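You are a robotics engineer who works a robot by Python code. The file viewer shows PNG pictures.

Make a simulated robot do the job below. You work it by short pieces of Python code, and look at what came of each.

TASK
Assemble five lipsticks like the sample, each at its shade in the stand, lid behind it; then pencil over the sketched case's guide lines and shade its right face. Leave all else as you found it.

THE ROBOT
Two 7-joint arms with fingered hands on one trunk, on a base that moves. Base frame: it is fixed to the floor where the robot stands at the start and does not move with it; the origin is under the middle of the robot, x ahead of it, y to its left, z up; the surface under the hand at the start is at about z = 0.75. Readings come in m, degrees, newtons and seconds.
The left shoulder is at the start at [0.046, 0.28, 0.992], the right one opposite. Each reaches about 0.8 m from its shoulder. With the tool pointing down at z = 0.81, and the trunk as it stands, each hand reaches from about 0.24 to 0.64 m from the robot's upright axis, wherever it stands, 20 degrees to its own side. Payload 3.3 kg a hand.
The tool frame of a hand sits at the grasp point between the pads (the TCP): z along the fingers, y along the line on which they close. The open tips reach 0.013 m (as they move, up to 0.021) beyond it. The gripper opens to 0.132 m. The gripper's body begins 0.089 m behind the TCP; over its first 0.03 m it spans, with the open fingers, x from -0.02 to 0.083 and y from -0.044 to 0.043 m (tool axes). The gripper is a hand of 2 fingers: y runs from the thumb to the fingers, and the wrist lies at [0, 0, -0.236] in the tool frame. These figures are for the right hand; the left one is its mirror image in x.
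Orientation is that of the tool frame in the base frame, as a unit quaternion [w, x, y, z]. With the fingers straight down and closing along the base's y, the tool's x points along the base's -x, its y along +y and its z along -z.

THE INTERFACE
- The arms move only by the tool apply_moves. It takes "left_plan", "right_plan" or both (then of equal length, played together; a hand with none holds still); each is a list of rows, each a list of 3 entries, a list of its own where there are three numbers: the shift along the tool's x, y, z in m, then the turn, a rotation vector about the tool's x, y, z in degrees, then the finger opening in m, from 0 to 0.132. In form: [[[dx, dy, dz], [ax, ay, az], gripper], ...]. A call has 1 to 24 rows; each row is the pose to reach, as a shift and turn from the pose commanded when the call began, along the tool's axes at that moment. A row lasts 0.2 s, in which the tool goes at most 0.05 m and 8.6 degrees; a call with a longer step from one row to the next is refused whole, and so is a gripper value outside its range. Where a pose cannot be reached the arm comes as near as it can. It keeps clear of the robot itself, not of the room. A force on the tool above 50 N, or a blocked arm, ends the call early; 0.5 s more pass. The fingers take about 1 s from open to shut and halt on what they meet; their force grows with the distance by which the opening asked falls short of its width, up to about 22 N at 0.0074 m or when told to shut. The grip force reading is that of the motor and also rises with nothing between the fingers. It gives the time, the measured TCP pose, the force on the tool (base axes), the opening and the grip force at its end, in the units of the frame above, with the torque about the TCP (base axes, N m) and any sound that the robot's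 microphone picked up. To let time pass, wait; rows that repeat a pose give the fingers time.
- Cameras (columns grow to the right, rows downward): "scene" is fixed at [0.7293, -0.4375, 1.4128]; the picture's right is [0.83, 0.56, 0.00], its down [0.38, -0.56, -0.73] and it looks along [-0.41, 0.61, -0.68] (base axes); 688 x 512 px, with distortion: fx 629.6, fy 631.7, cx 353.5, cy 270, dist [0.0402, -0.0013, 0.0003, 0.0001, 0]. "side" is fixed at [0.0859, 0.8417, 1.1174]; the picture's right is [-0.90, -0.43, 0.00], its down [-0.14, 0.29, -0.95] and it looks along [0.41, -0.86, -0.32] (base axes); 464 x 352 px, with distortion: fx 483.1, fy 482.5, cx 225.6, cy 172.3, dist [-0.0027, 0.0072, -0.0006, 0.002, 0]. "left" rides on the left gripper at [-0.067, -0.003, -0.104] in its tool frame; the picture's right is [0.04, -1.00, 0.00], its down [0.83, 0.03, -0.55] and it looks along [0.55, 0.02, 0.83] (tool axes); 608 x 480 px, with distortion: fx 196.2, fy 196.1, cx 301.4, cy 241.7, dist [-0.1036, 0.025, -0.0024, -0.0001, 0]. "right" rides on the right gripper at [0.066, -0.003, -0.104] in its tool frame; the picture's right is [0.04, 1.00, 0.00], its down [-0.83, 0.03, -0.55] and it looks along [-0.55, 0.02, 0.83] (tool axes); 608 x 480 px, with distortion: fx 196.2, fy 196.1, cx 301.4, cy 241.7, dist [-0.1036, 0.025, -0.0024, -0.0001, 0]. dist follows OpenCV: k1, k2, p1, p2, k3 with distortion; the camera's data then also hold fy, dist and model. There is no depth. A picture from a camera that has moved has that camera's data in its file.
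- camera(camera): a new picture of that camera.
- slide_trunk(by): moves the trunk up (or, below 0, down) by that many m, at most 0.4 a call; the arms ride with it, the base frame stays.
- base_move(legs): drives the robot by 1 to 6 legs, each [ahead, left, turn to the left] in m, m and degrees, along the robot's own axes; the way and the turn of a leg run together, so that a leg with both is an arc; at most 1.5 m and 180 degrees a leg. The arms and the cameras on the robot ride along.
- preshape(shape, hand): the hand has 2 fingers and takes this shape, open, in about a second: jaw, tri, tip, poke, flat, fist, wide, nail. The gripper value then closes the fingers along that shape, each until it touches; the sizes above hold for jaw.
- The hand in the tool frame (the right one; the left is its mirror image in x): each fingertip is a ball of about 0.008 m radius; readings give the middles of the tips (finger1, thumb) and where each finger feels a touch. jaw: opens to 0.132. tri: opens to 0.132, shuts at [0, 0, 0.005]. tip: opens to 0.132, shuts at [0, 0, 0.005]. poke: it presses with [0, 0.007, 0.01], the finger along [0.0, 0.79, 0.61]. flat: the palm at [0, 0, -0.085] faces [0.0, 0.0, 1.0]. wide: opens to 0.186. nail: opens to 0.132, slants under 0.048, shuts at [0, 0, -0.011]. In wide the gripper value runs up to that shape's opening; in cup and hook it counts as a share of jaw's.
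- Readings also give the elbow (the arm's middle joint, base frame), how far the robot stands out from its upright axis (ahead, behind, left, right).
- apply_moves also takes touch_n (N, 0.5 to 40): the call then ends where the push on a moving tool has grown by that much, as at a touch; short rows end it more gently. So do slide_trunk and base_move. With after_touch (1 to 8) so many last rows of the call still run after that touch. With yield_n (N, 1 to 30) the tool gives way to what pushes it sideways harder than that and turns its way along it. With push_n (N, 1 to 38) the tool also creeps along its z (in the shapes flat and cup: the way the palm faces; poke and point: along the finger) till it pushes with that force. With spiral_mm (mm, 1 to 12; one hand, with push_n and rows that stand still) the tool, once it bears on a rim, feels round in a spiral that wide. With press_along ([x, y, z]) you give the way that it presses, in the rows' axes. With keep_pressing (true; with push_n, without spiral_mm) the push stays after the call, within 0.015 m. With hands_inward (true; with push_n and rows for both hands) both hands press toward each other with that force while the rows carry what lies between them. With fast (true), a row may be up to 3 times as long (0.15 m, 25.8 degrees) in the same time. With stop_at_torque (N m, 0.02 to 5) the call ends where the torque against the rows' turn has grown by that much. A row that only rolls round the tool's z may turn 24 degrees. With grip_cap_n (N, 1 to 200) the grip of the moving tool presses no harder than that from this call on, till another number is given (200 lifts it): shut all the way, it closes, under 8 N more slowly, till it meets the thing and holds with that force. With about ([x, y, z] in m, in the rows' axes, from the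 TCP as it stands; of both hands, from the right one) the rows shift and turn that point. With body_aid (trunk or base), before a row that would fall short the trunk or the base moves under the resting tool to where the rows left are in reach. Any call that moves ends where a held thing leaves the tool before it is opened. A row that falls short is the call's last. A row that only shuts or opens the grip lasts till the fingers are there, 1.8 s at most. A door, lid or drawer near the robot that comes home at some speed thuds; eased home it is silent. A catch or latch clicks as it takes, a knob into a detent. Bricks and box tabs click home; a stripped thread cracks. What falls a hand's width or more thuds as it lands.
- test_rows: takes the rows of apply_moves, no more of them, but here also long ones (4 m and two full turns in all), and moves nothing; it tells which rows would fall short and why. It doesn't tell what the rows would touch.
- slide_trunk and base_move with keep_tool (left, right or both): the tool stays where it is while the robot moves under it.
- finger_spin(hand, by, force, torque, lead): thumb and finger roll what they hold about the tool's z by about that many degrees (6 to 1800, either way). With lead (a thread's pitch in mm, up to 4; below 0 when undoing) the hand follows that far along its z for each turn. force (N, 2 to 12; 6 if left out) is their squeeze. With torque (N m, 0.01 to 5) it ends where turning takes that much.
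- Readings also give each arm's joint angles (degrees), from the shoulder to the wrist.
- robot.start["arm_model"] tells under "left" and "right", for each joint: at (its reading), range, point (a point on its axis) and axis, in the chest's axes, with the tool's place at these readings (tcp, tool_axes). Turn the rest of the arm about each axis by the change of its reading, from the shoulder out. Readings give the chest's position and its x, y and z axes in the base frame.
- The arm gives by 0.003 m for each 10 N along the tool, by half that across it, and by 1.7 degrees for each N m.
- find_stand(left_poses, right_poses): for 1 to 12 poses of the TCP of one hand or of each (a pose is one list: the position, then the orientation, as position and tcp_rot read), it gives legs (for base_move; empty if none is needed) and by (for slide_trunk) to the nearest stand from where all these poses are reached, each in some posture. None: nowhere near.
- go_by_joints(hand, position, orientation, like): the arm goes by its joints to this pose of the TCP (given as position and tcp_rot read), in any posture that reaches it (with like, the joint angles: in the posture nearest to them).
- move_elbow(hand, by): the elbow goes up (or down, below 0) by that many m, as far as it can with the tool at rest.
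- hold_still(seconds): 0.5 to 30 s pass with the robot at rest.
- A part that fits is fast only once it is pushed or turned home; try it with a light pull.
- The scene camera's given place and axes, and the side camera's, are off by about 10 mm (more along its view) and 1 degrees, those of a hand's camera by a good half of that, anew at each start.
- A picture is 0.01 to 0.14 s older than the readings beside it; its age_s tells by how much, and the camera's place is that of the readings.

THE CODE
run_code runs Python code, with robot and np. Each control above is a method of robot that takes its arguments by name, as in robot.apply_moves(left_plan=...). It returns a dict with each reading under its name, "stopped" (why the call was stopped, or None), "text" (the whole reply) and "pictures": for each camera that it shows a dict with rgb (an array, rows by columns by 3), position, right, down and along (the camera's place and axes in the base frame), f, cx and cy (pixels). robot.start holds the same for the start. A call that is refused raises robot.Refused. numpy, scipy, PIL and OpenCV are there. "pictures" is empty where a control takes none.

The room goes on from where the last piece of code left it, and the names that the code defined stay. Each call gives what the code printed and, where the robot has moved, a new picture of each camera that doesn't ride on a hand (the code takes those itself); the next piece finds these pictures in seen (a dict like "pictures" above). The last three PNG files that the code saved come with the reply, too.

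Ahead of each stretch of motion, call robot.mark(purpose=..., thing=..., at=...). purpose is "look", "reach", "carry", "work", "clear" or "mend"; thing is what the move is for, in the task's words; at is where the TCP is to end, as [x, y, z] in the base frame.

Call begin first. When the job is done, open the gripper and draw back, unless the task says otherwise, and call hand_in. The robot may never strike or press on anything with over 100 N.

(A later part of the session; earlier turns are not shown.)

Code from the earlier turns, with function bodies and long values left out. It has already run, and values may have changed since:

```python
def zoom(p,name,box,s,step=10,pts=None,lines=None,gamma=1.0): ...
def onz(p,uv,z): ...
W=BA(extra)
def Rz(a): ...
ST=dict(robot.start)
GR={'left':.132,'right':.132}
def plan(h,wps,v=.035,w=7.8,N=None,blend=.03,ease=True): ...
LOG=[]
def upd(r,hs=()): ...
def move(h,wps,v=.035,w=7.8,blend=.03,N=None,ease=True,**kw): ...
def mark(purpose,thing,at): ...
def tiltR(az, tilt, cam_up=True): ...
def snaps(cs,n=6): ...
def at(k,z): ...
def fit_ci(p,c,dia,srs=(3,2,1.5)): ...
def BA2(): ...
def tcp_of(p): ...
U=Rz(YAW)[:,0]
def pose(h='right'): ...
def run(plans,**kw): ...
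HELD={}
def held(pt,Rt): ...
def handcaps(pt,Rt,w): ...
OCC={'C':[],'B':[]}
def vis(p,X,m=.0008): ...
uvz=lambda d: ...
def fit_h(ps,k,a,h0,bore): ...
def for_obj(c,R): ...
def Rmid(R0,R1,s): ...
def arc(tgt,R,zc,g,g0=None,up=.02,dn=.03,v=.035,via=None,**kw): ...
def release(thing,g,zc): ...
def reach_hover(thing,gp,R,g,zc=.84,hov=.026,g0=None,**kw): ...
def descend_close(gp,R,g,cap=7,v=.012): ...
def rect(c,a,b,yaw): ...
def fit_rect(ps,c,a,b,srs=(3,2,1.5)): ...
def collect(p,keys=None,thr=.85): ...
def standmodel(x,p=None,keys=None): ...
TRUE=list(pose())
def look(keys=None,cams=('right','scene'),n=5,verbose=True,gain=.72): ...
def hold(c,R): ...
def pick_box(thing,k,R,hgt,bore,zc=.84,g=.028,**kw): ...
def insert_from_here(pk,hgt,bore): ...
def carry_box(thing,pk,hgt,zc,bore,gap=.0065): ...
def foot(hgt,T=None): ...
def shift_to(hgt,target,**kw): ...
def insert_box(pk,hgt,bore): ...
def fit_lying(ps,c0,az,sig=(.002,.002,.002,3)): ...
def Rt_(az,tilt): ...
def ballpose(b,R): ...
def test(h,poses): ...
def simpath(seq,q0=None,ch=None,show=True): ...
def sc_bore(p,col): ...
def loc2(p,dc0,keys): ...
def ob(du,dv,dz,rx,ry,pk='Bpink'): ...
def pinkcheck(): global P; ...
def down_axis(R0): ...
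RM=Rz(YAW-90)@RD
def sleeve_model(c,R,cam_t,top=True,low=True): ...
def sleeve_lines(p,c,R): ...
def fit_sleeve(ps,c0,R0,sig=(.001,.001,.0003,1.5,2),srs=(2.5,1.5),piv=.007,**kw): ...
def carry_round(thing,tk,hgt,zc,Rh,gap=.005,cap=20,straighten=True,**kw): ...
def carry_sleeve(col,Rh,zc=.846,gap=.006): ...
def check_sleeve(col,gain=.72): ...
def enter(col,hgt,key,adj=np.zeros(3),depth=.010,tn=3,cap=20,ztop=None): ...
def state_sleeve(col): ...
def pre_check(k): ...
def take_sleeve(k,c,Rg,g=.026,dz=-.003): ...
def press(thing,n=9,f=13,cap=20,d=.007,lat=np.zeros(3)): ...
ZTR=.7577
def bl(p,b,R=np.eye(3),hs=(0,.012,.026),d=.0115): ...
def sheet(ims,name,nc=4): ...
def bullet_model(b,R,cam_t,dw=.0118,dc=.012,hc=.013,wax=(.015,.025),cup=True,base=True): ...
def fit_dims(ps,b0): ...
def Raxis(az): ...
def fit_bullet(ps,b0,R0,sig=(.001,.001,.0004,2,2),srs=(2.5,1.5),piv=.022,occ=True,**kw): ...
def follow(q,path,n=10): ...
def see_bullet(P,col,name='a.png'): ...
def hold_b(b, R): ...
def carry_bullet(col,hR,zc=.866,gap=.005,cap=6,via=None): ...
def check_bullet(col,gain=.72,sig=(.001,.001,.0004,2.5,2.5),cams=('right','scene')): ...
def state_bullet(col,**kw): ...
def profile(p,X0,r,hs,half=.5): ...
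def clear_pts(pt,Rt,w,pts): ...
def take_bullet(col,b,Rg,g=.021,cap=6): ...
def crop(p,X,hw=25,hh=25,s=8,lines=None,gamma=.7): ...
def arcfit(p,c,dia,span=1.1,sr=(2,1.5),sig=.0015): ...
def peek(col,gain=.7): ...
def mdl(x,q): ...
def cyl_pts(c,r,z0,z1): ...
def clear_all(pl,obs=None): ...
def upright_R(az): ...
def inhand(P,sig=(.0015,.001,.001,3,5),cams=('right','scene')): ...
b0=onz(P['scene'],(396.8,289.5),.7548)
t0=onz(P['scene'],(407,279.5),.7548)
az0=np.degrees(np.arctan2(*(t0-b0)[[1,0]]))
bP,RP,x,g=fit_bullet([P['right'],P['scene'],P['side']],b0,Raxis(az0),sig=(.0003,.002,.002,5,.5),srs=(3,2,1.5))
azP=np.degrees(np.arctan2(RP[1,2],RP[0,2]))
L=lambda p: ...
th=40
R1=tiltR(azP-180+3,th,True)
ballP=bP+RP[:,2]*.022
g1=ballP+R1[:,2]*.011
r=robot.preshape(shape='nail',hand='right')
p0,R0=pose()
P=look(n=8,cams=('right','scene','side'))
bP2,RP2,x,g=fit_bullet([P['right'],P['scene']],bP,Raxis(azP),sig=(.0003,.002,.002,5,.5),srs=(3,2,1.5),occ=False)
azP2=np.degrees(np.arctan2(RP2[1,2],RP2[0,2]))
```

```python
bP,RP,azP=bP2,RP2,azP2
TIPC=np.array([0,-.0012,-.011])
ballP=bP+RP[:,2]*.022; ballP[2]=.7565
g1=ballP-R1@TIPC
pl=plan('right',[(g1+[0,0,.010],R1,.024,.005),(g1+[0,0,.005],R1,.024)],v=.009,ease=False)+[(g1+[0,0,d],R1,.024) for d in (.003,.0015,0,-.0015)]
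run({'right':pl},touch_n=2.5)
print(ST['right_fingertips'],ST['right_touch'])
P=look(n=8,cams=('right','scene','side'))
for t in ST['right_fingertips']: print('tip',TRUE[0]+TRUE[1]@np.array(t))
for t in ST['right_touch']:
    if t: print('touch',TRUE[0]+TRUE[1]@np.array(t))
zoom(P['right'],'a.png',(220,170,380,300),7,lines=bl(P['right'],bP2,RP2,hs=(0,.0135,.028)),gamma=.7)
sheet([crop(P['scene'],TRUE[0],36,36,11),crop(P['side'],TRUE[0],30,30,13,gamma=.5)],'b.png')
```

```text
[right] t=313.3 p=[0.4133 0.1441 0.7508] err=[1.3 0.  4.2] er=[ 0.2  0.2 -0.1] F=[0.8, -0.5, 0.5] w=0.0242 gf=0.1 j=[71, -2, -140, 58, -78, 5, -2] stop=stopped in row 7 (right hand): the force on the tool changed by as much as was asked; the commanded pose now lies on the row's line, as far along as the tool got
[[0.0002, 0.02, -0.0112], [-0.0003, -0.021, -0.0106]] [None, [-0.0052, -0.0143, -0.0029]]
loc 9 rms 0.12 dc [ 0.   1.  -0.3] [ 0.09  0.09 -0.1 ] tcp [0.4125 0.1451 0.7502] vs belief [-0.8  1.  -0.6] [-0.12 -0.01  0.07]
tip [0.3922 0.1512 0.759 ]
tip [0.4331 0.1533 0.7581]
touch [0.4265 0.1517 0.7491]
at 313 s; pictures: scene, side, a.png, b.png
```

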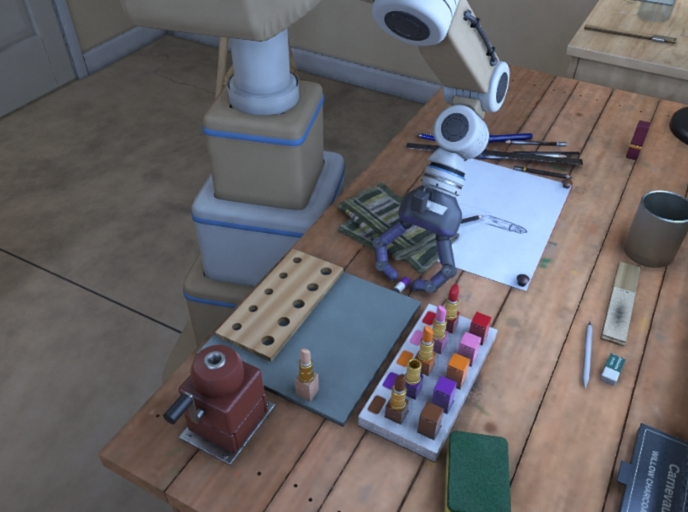

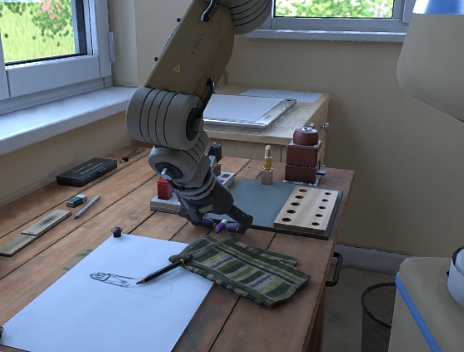

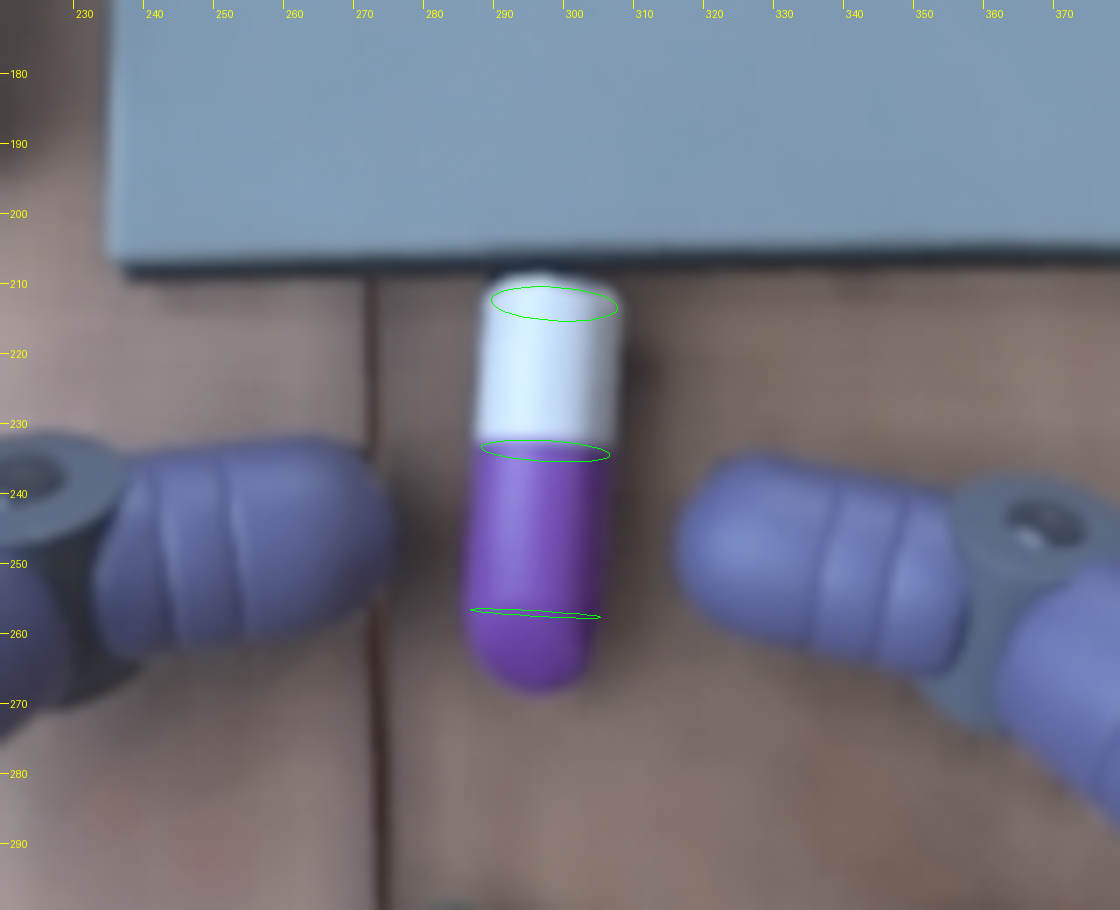

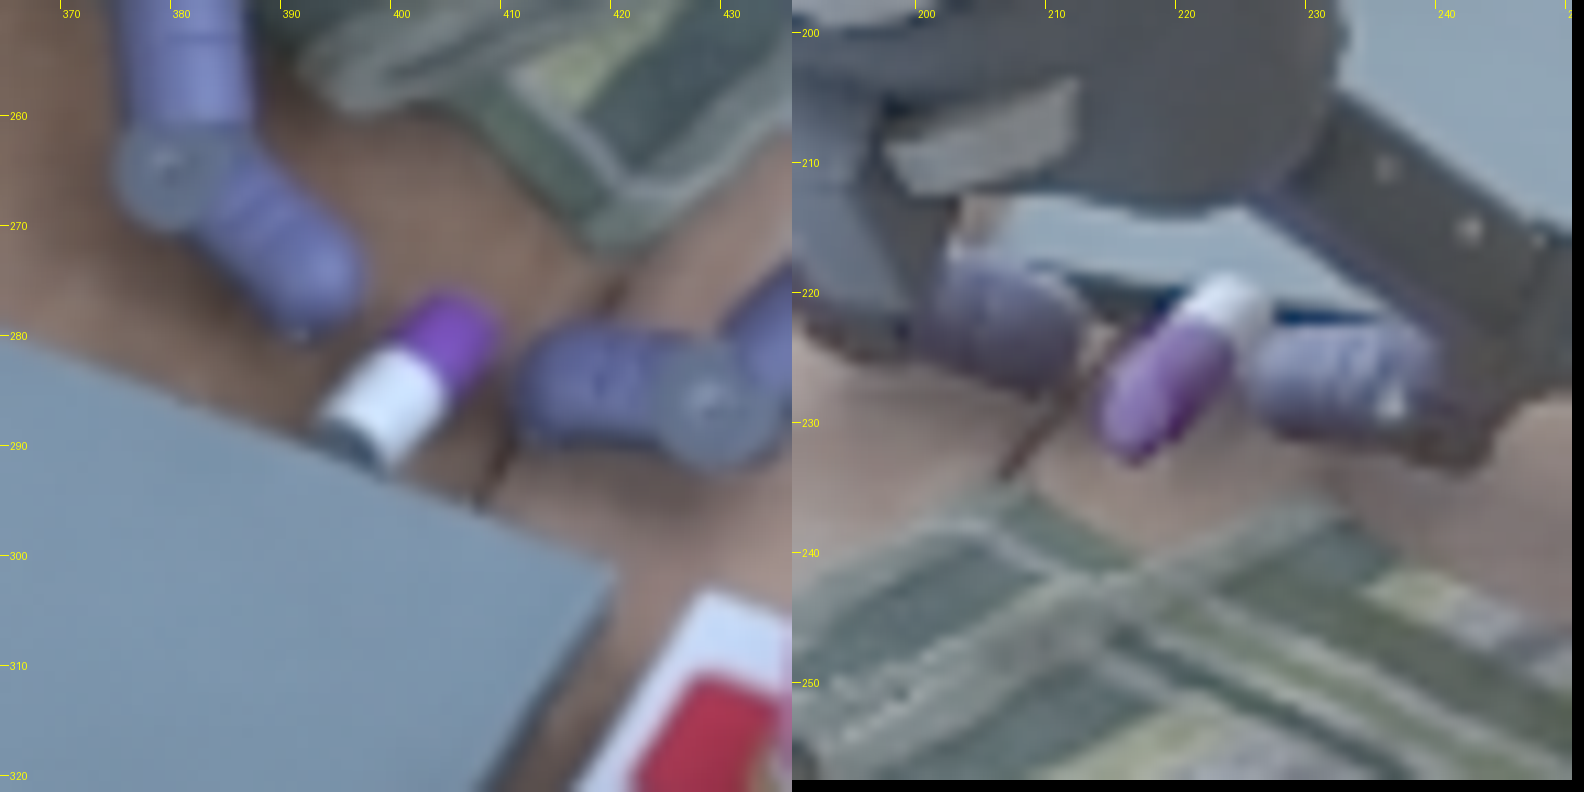

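```python
p0,R0=pose()
run({'right':[(p0,R0,.024)]*2+[(p0,R0,0.)]*3},push_n=3,press_along=down_axis(R0),grip_cap_n=5)
print(ST['right_fingertips'],ST['right_touch'])
p0,R0=pose()
run({'right':[(p0+[0,0,d],R0,0.) for d in(.002,.005,.009,.013)]},grip_cap_n=5)
print(ST['right_fingertips'],ST['right_touch'])
P=look(n=8,cams=('right','scene','side'))
def inhand(P,b,R,sig=(.0015,.001,.001,3,5),cams=('right','scene')):
    ball=TRUE[0]+TRUE[1]@TIPC
    b2,R2,x,g=fit_bullet([P[c] for c in cams],b,R,sig=sig,srs=(2.5,1.5)); print((x[:3]*1000).round(2),x[3:].round(2),g,R2[:,2],'ball in bullet',(R2.T@(ball-b2)*1000).round(1),ST.get('right_touch'))
    L=lambda p:bl(p,b2,R2,hs=(0,.0135,.028),d=.012)
    sheet([crop(P['right'],b2+R2[:,2]*.015,30,36,9,lines=L(P['right'])),crop(P['scene'],b2+R2[:,2]*.015,18,18,18,lines=L(P['scene'])),crop(P['side'],b2+R2[:,2]*.015,14,18,18,lines=L(P['side']))],'a.png')
    return b2,R2
def setocc(pt,Rt,w=None):
    C,B=handcaps(pt,Rt,ST['right_gripper_width'] if w is None else w)
    if ST.get('right_shape')=='nail':
        t=(ST['right_gripper_width'] if w is None else w)/2+.008
        C=[((0,t,-.011),(0,t+.019,-.014),.009),((0,t+.019,-.014),(0,t+.03,-.05),.0105),((0,t+.03,-.05),(0,.03,-.09),.012),
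           ((0,-t,-.011),(0,-t-.02,-.016),.0095),((0,-t-.02,-.016),(0,-t-.032,-.05),.011),((0,-t-.032,-.05),(0,-.03,-.09),.012)]
        C=[(pt+Rt@np.array(a),pt+Rt@np.array(b),r) for a,b,r in C]
    OCC['C'],OCC['B']=C,B
setocc(*TRUE)
ball=TRUE[0]+TRUE[1]@TIPC
b2,R2=inhand(P,ball-[0,0,.004]-RP[:,2]*.0225,RP)
```

```text
[right] t=315.0 p=[0.4134 0.1439 0.7496] err=[ 0.7 -1.  -0.8] er=[ 0.1 -0.  -0.1] F=[0.5, -0.6, 2.9] w=0.0094 gf=4.8 j=[71, -2, -140, 57, -78, 6, -3] stop=None
[[-0.0006, 0.0103, -0.0116], [0.0001, -0.0139, -0.0121]] [[-0.0017, 0.0055, -0.009], [-0.0029, -0.0084, -0.0082]]
[right] t=316.2 p=[0.4121 0.1462 0.7619] err=[-1.3  2.3 -0.7] er=[0.2 0.  0.1] F=[-0.2, 1.0, -0.3] w=0.0073 gf=2.9 j=[73, 0, -138, 62, -79, 5, -1] stop=None
[[-0.0001, 0.0107, -0.0107], [0.0001, -0.0139, -0.0121]] [[-0.0008, 0.004, -0.0094], [-0.0008, -0.0061, -0.0095]]
loc 10 rms 0.14 dc [ 0.4  2.  -0.3] [ 0.19  0.11 -0.07] tcp [0.4117 0.1454 0.7617] vs belief [-1.7  1.5 -0.9] [-0.08  0.01  0.17]
[ 0.26 -1.33 -0.53] [-0.77  2.96] 0.8333333333333334 [-0.0385  0.9979 -0.0526] ball in bullet [-4.3  1.3 22.8] [[-0.0008, 0.004, -0.0094], [-0.0008, -0.0061, -0.0095]]
at 316 s; pictures: scene, side, a.png
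```

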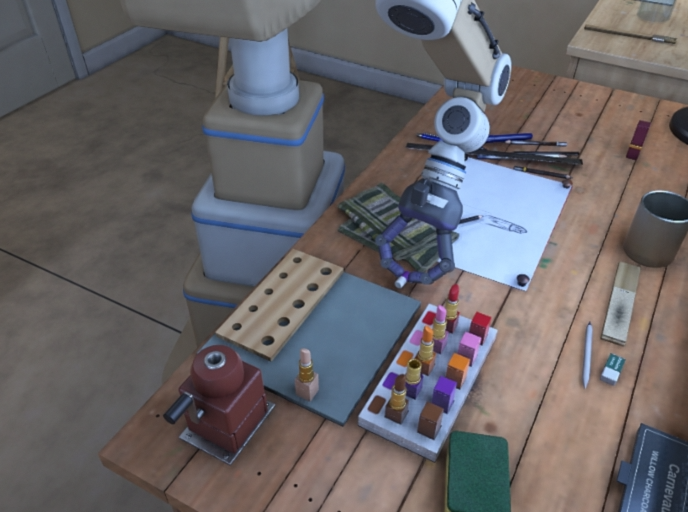

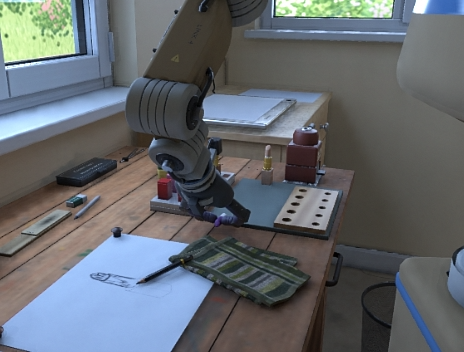

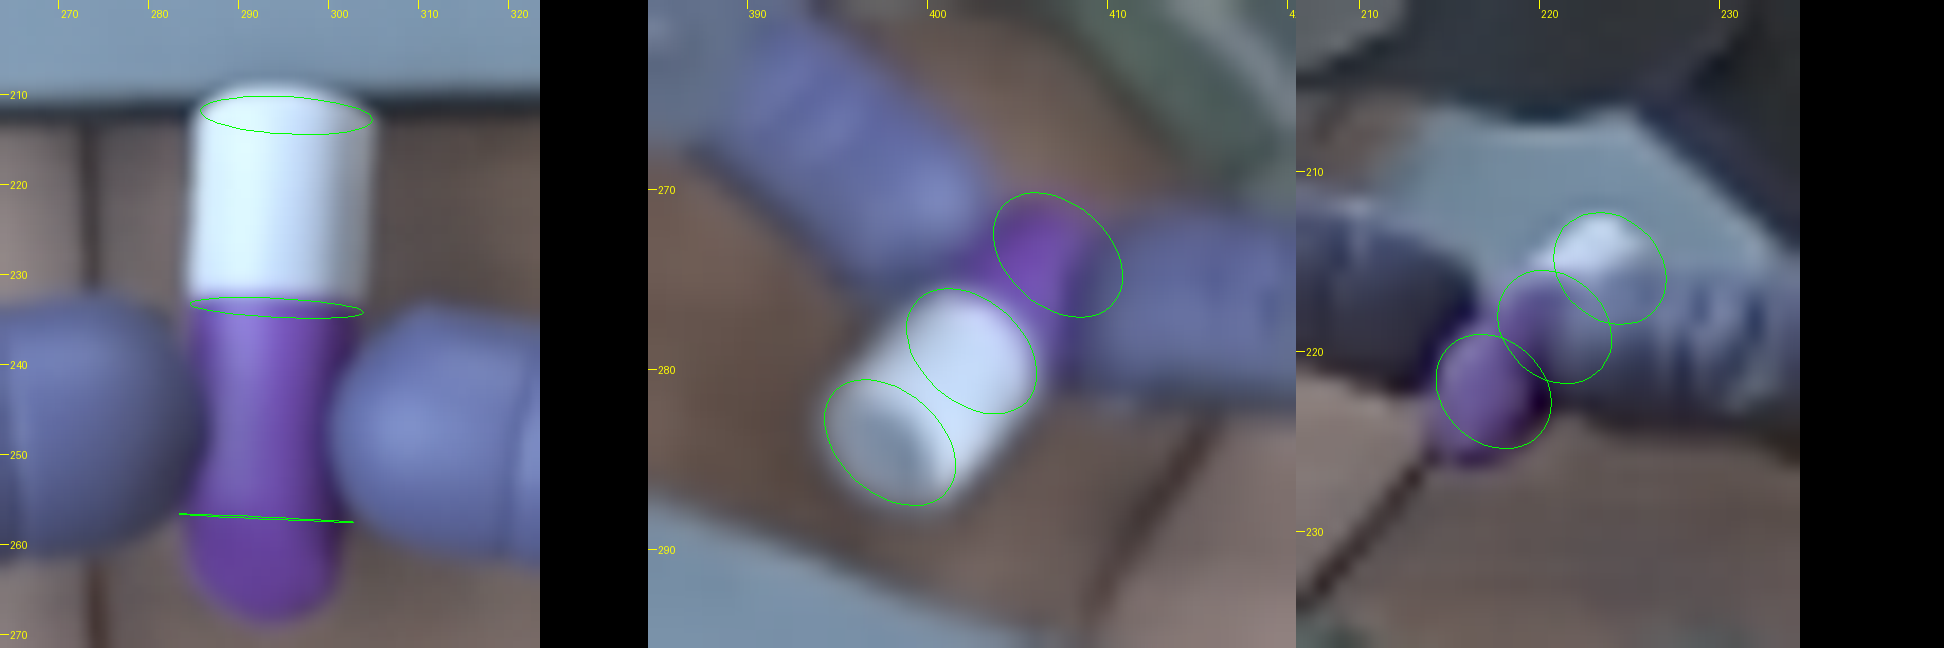

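```python
hold(b2,R2); H0={k:v.copy() for k,v in HELD.items()}
R2_=upright_R(80); p0,R0=pose(); bs=p0+R0@HELD['c']; be=np.array([.420,.088,.7655])
wp=[]
for s in np.linspace(0,1,7)[1:]:
    R=Rmid(R0,R2_,s); b_=bs+(be-bs)*s**1.3+[0,0,.009*np.sin(np.pi*s**.7)]
    wp.append((b_-R@HELD['c'],R,0.))
pl=plan('right',wp,v=.03,w=8.2); print(len(pl),clear_all(pl))
hp=W['Tpurple']+[0,0,.006]-R2_@HELD['c']
t=test('right',[(a,b_) for a,b_,_ in wp]+[(np.r_[.44,.05,.875],R2_),(hp+[0,0,.025],R2_),(hp,R2_),(hp-[0,0,.016],R2_)]); print(t)
assert 'every' in t
mark('carry','purple bullet',hp-[0,0,.016])
run({'right':pl},grip_cap_n=2.5)
print(ST['right_fingertips'],ST['right_touch'])
P=look(n=8,cams=('right','scene','side'))
b2,R2=inhand(P,*held(*TRUE),cams=('right','side'))
```

```text
13 [73, 67, 61, 54, 49, 44, 41, 39, 40, 42, 29, 19, 15]
every row is in reach
[right] t=320.0 p=[0.4203 0.0928 0.782 ] err=[ 2.  -0.   0.3] er=[-0.2 -0.1 -0.1] F=[-0.2, -0.4, 0.7] w=0.0064 gf=2.1 j=[48, 73, -122, 83, 25, 32, -37] stop=None
[[0.0004, 0.0085, -0.0105], [-0.0001, -0.0127, -0.0116]] [[-0.001, 0.0031, -0.0073], [-0.0017, -0.0071, -0.0071]]
no landmarks
[ 3.76 -0.48 -0.67] [-0.56  5.46] 0.6865671641791045 [0.0026 0.0994 0.995 ] ball in bullet [-8.2  1.8 22.7] [[-0.001, 0.0031, -0.0073], [-0.0017, -0.0071, -0.0071]]
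at 320 s; pictures: scene, side, a.png
```

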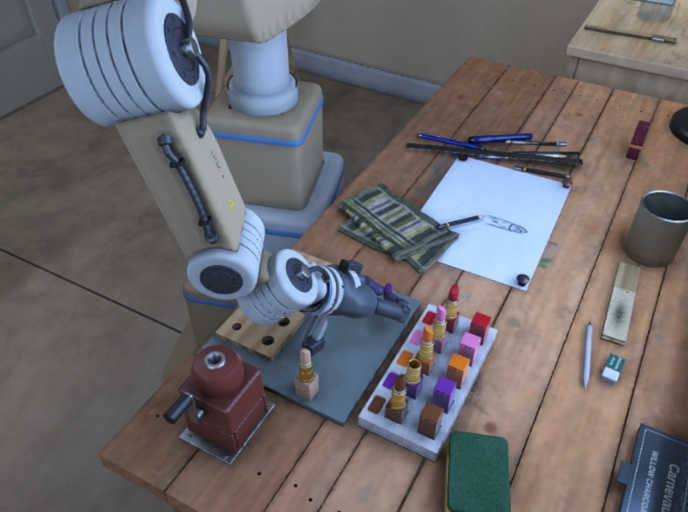

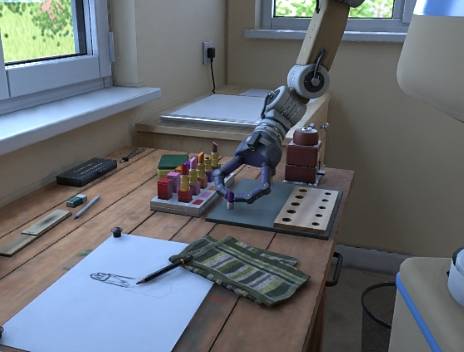

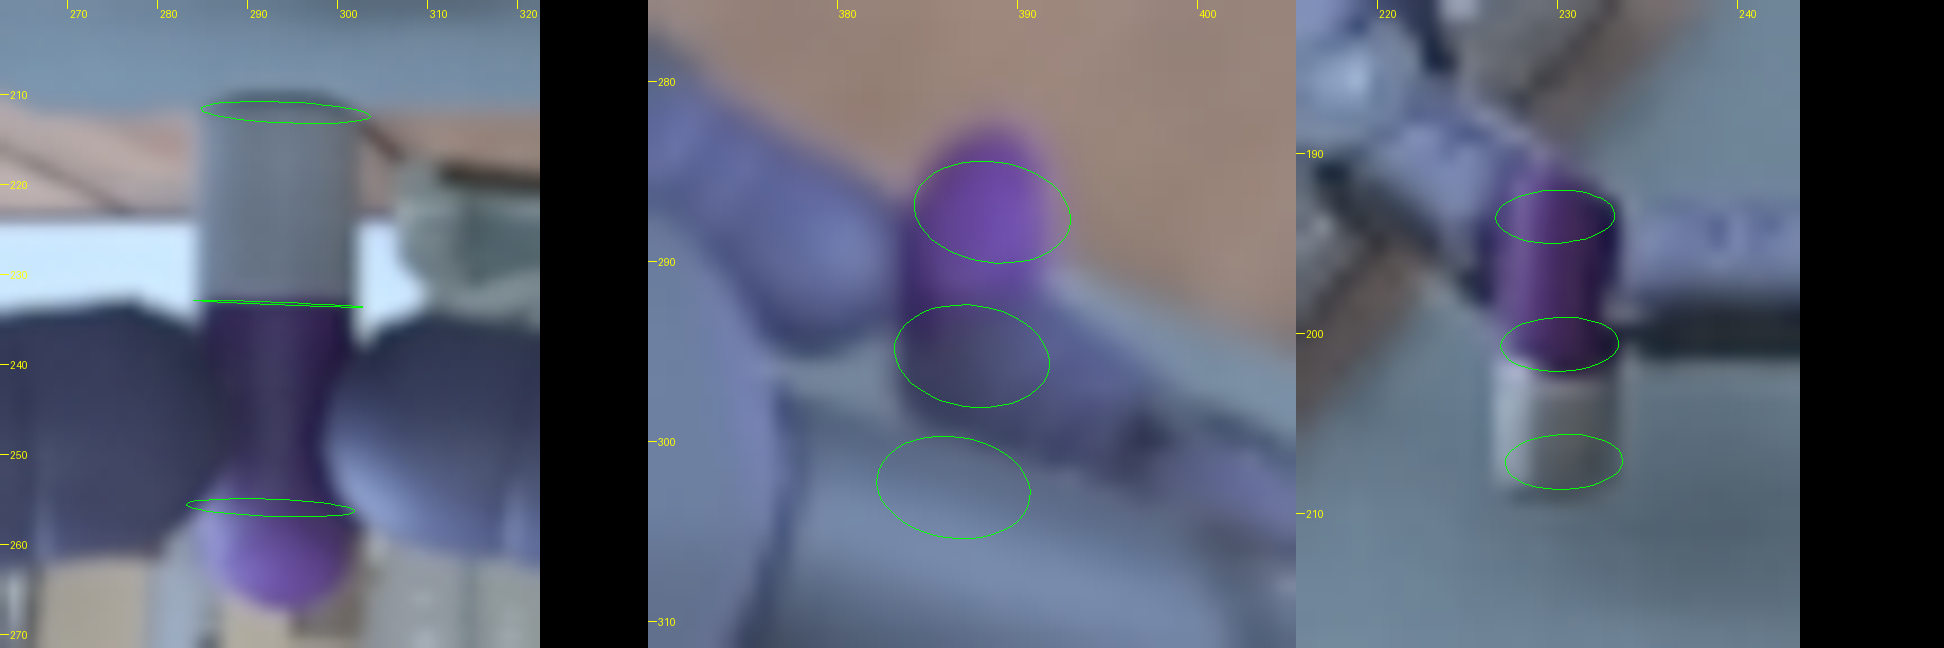

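```python
p0,R0=pose()
mark('mend','purple bullet',p0-[0,0,.007])
run({'right':[(p0-[0,0,d],R0,0.) for d in(.003,.005,.007,.0085,.010,.0115)]},touch_n=1.2,grip_cap_n=2)
print(ST['right_fingertips'],ST['right_touch'])
P=snaps(('right','scene','side'),6); TRUE[:]=list(tcp_of(P['right'])); setocc(*TRUE)
b2,R2=inhand(P,*[a for a in (b2-[0,0,.006],R2)],cams=('right','side'))
print(b2)
```

```text
[right] t=321.6 p=[0.4197 0.0921 0.7744] err=[ 1.5 -0.6  3.1] er=[-0.1  0.  -0.2] F=[0.2, 0.3, -0.2] w=0.0058 gf=1.6 j=[46, 72, -121, 80, 26, 32, -36] stop=stopped in row 6 (right hand): the force on the tool changed by as much as was asked; the commanded pose now lies on the row's line, as far along as the tool got
[[0.0004, 0.0085, -0.0105], [-0.0002, -0.0142, -0.0105]] [[-0.0029, 0.0032, -0.0047], [-0.0018, -0.0085, -0.0053]]
[0.9  0.85 0.35] [-3.63  1.25] 0.9016393442622951 [-0.0563  0.131   0.9898] ball in bullet [-9.8  0.  20.4] [[-0.0029, 0.0032, -0.0047], [-0.0018, -0.0085, -0.0053]]
[0.4215 0.0897 0.7609]
at 322 s; pictures: scene, side, a.png
```

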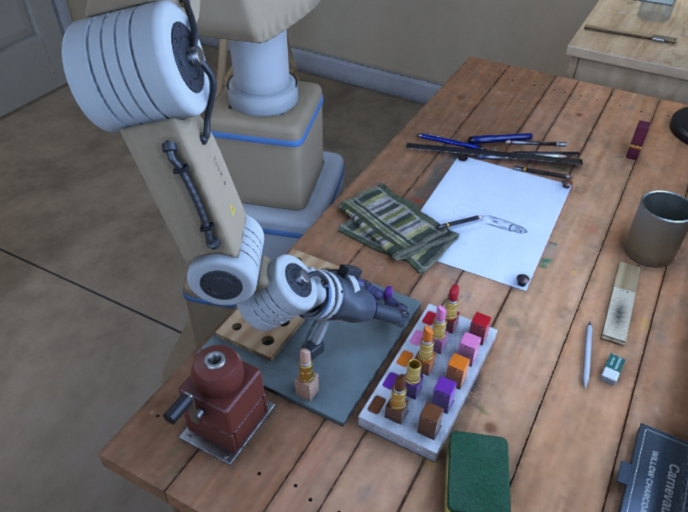

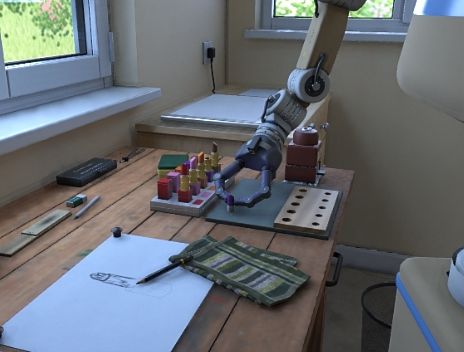

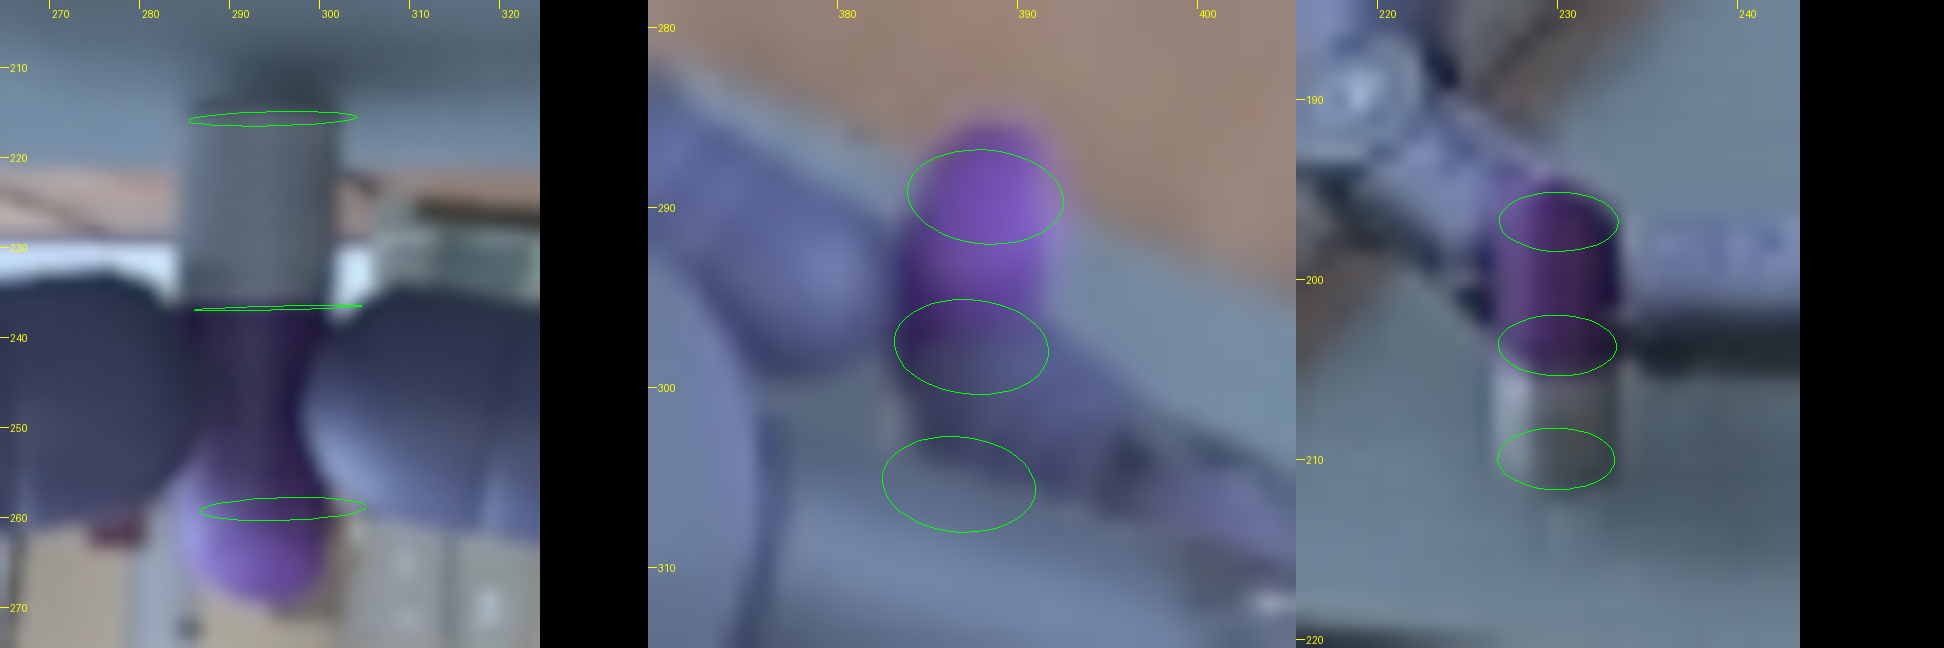

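```python
p0,R0=pose()
run({'right':[(p0,R0,.014),(p0,R0,.030)]})
P=snaps(('right','scene','side'),6); TRUE[:]=list(tcp_of(P['right'])); setocc(*TRUE)
b3,R3,x,g=fit_bullet([P['right'],P['scene'],P['side']],np.array([.4205,.092,ZTR]),np.eye(3),sig=(.002,.003,.001,1,1),srs=(3,2,1.5)); print(b3,R3[:,2],g)
L=lambda p:bl(p,b3,R3,hs=(0,.0131,.028),d=.012)
sheet([crop(P['right'],b3+R3[:,2]*.015,30,36,9,lines=L(P['right'])),crop(P['scene'],b3+R3[:,2]*.015,18,18,18,lines=L(P['scene'])),crop(P['side'],b3+R3[:,2]*.015,14,18,18,lines=L(P['side']))],'a.png')
```

```text
[right] t=323.2 p=[0.4197 0.0921 0.7744] err=[0. 0. 0.] er=[0. 0. 0.] F=[0.5, 0.3, 0.0] w=0.0273 gf=0.0 j=[46, 72, -121, 80, 26, 32, -36] stop=None
[0.4224 0.0891 0.7583] [-0.0949  0.0103  0.9954] 0.8076923076923077
at 323 s; pictures: scene, side, a.png
```

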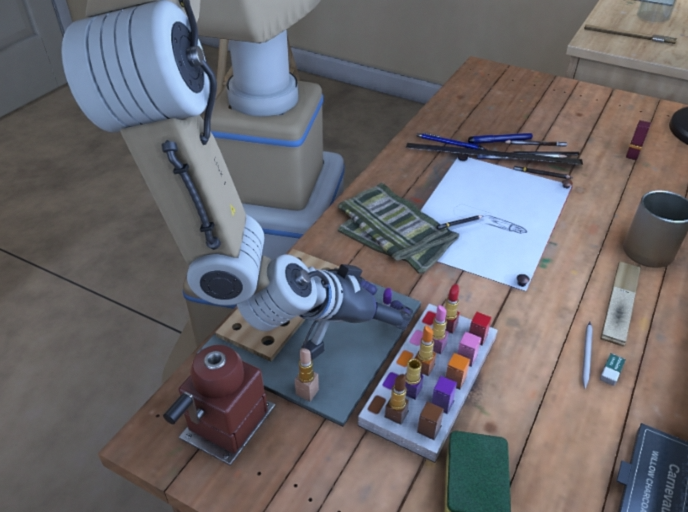

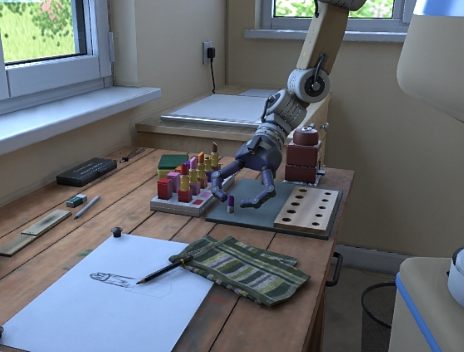

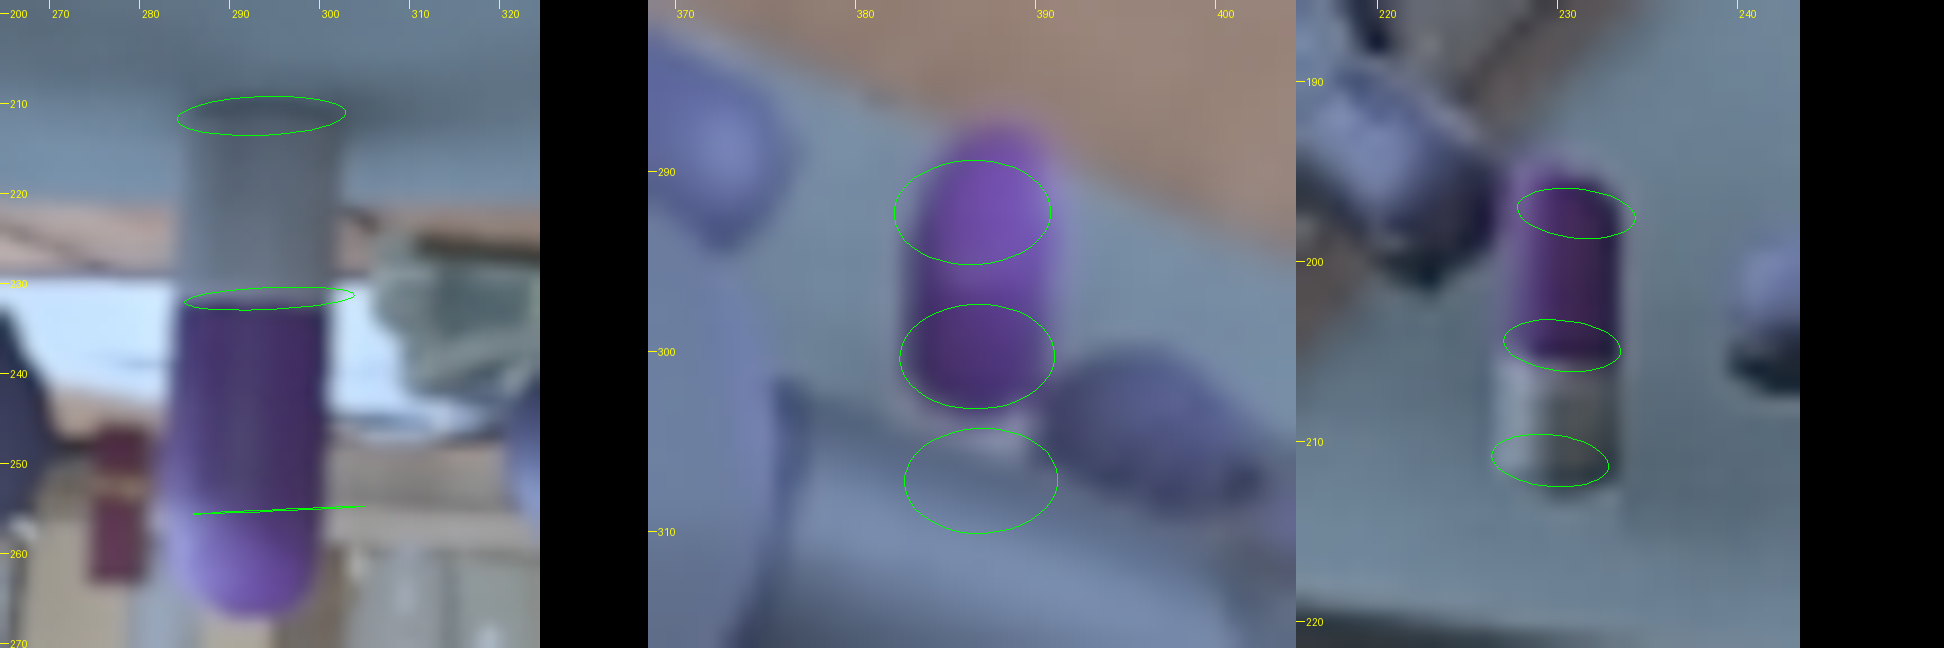

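```python
W['bpurple']=np.array([.4212,.0897,ZTR])
Rq=Rz(175)@RM
gp=W['bpurple']+[0,0,.022]-Rq@TIPC
p0,R0=pose(); tc=p0+R0@TIPC
mark('reach','purple bullet',gp)
wp=[]
for s in(.33,.66,1.):
    R=Rmid(R0,Rq,s); c_=tc+(W['bpurple']+[0,0,.046]-tc)*np.array([s,s*s,s**.6]); wp.append((c_-R@TIPC,R,.030))
print(test('right',[(a,b_) for a,b_,_ in wp]+[(gp,Rq),(at('Tpurple',.86),Rq),(at('Tpurple',.815),Rq)]))
pl=plan('right',wp,v=.03,w=8); print(clear_all(pl))
run({'right':pl})
P=look()
b,R,x,g=fit_bullet([P['right'],P['scene']],W['bpurple'],np.eye(3),sig=(.002,.002,.0001,.1,.1),srs=(3,2,1.5))
print('bullet',b,g,'in tool',(TRUE[1].T@(b+[0,0,.022]-TRUE[0])*1000).round(1),ST['right_fingertips'])
zoom(P['right'],'a.png',(220,160,380,300),6,lines=bl(P['right'],b,hs=(0,.0131,.026)),gamma=.8)
c,a,g=fit_ci(P['scene'],W['Tpurple'],.012,(2,1.5)); print(uvz(c-W['Tpurple']),a,g)
```

```text
every row is in reach
[14, 20, 26, 28, 30, 29, 26, 24, 23]
[right] t=325.5 p=[0.4185 0.0899 0.7934] err=[-1.5  0.2  0.7] er=[0.2 0.1 0.1] F=[0.2, 0.4, -0.2] w=0.0277 gf=0.1 j=[83, 59, -120, 107, -54, -14, -24] stop=None
loc 8 rms 0.23 dc [ 0.5  0.2 -0.3] [0.12 0.22 0.08] tcp [0.4186 0.0888 0.7937] vs belief [-1.4 -0.9  1. ] [0.13 0.09 0.08]
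bullet [0.4214 0.0884 0.7577] 0.9487179487179487 in tool [ 0.5 -2.8 13.9] [[-0.0003, 0.0229, -0.0112], [-0.0001, -0.0243, -0.0112]]
[-0.02  0.01  0.  ] 0.012123740137835848 1.0
at 325 s; pictures: scene, side, a.png
```

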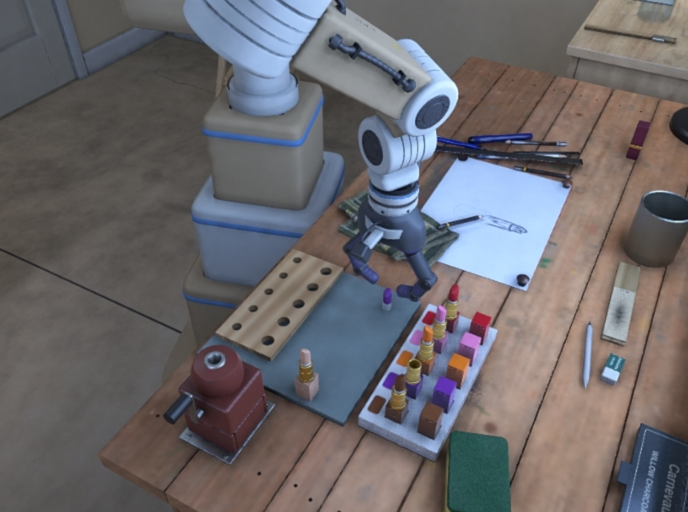

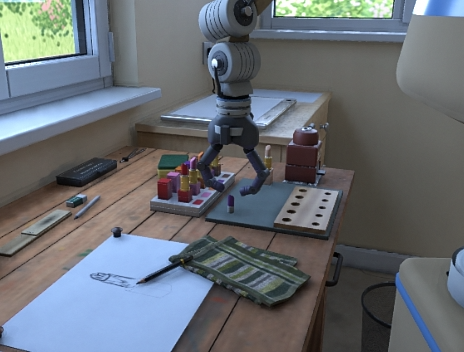

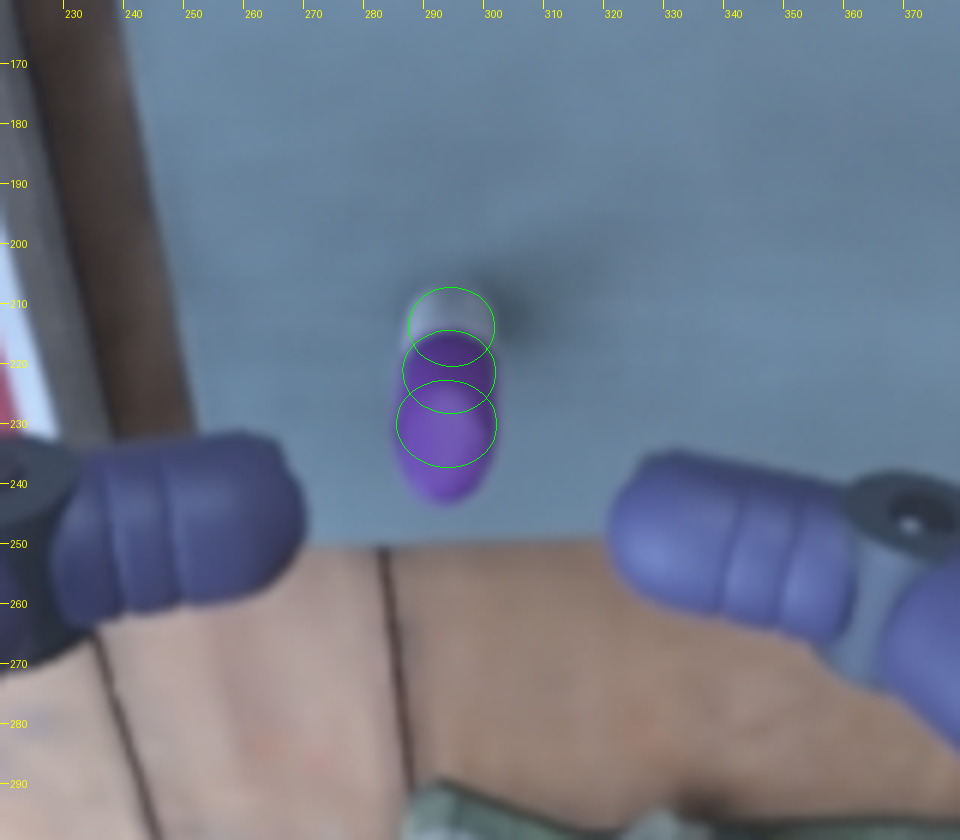

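```python
TIPC=np.array([0,-.0016,-.011])
gp=b+[0,0,.024]-Rq@TIPC
pl=plan('right',[(gp+[0,0,.013],Rq,.022,.008),(gp,Rq,.022)],v=.012)
run({'right':pl+[(gp,Rq,.022),(gp,Rq,0.)]},grip_cap_n=6)
P=look(gain=.6)
b2,R2,x,gd=fit_bullet([P['right'],P['scene']],b,np.eye(3),sig=(.001,.001,.0003,2,2)); print(uvz(b2-b),x[3:],gd)
hold(b2,R2); gpt=TRUE[1].T@(b2+R2[:,2]*.024-TRUE[0])*1000; print('grip pt in tool',gpt.round(1), ST['right_touch'],ST['right_fingertips'])
zoom(P['right'],'c.png',(258,200,332,280),10,lines=bl(P['right'],b2,R2,hs=(0,.0131,.026)),gamma=.7)
```

```text
[right] t=327.6 p=[0.4211 0.0892 0.7702] err=[ 1.3  0.9 -0.5] er=[0.4 0.1 0.1] F=[-0.9, 0.0, 0.2] w=0.0098 gf=5.9 j=[79, 57, -121, 103, -50, -15, -26] stop=None
loc 5 rms 0.24 dc [-1.  -0.  -0.9] [0.02 0.04 0.07] tcp [0.419  0.0891 0.7701] vs belief [-0.8  0.8 -0.6] [0.31 0.03 0.07]
[ 0.06 -0.27  1.57] [ 0.3735 -0.3308] 0.9629629629629629
grip pt in tool [  1.1  -2.3 -13.2] [[0.0009, 0.0042, -0.0123], [0.0015, -0.0067, -0.0125]] [[0.0004, 0.0109, -0.0128], [-0.0003, -0.0134, -0.0126]]
at 328 s; pictures: scene, side, c.png
```

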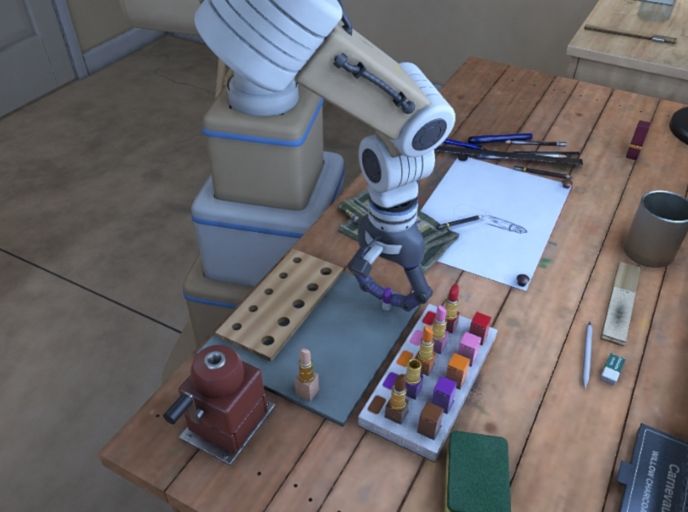

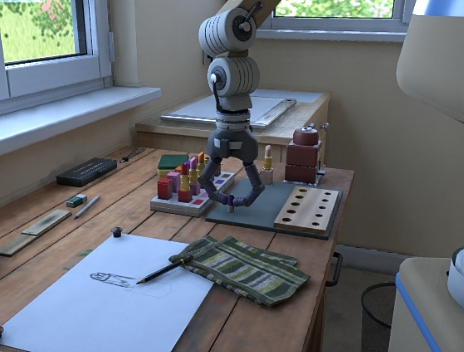

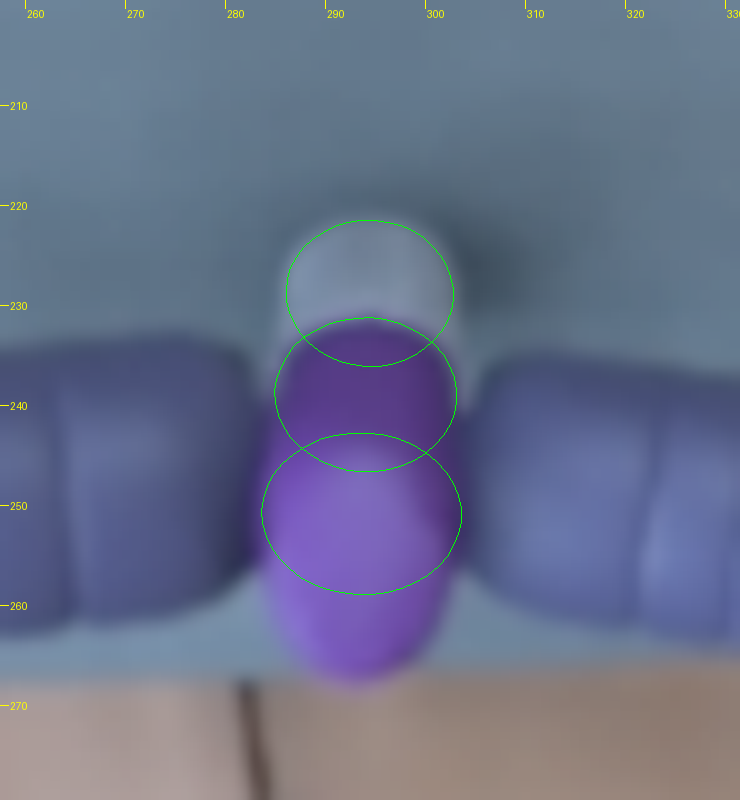

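```python
hR=Rz(178)@RM; col='purple'
hp=W['T'+col]+[0,0,.005]-hR@HELD['c']
mark('carry','purple bullet',hp-[0,0,.0145])
p0,R0=pose()
w=[(p0+[0,0,.012],R0,0.,.004),(np.r_[p0[:2]+[.005,-.02],.85],R0,0.,.035),(np.r_[hp[:2]-U[:2]*.03,.868],hR,0.,.02),(np.r_[hp[:2],.86],hR,0.,.012),(hp,hR,0.)]
move('right',w,grip_cap_n=6)
P=check_bullet('purple')
```

```text
[right] t=329.8 p=[ 0.523  -0.0167  0.8325] err=[ 0.6  0.9 -0.3] er=[-0.2 -0.2  0.2] F=[0.4, -0.7, -0.7] w=0.007 gf=6.5 j=[88, 65, -117, 79, -60, 4, -56] stop=None
loc 10 rms 0.07 dc [-0.9  0.1  0.7] [-0.02  0.02  0.11] tcp [ 0.5222 -0.0167  0.8328] vs belief [-0.3  0.9  0. ] [-0.06 -0.08  0.13]
fit [-0.15 -0.54 -0.19] [-1.09 -0.93] 0.8928571428571429
foot-bore [ 0.01 -0.07  4.83] axis [-22.64  20.24 999.54] touch [[0.0014, 0.0054, -0.0109], [0.0018, -0.0074, -0.0112]]
at 330 s; pictures: scene, side, a.png, b.png
```

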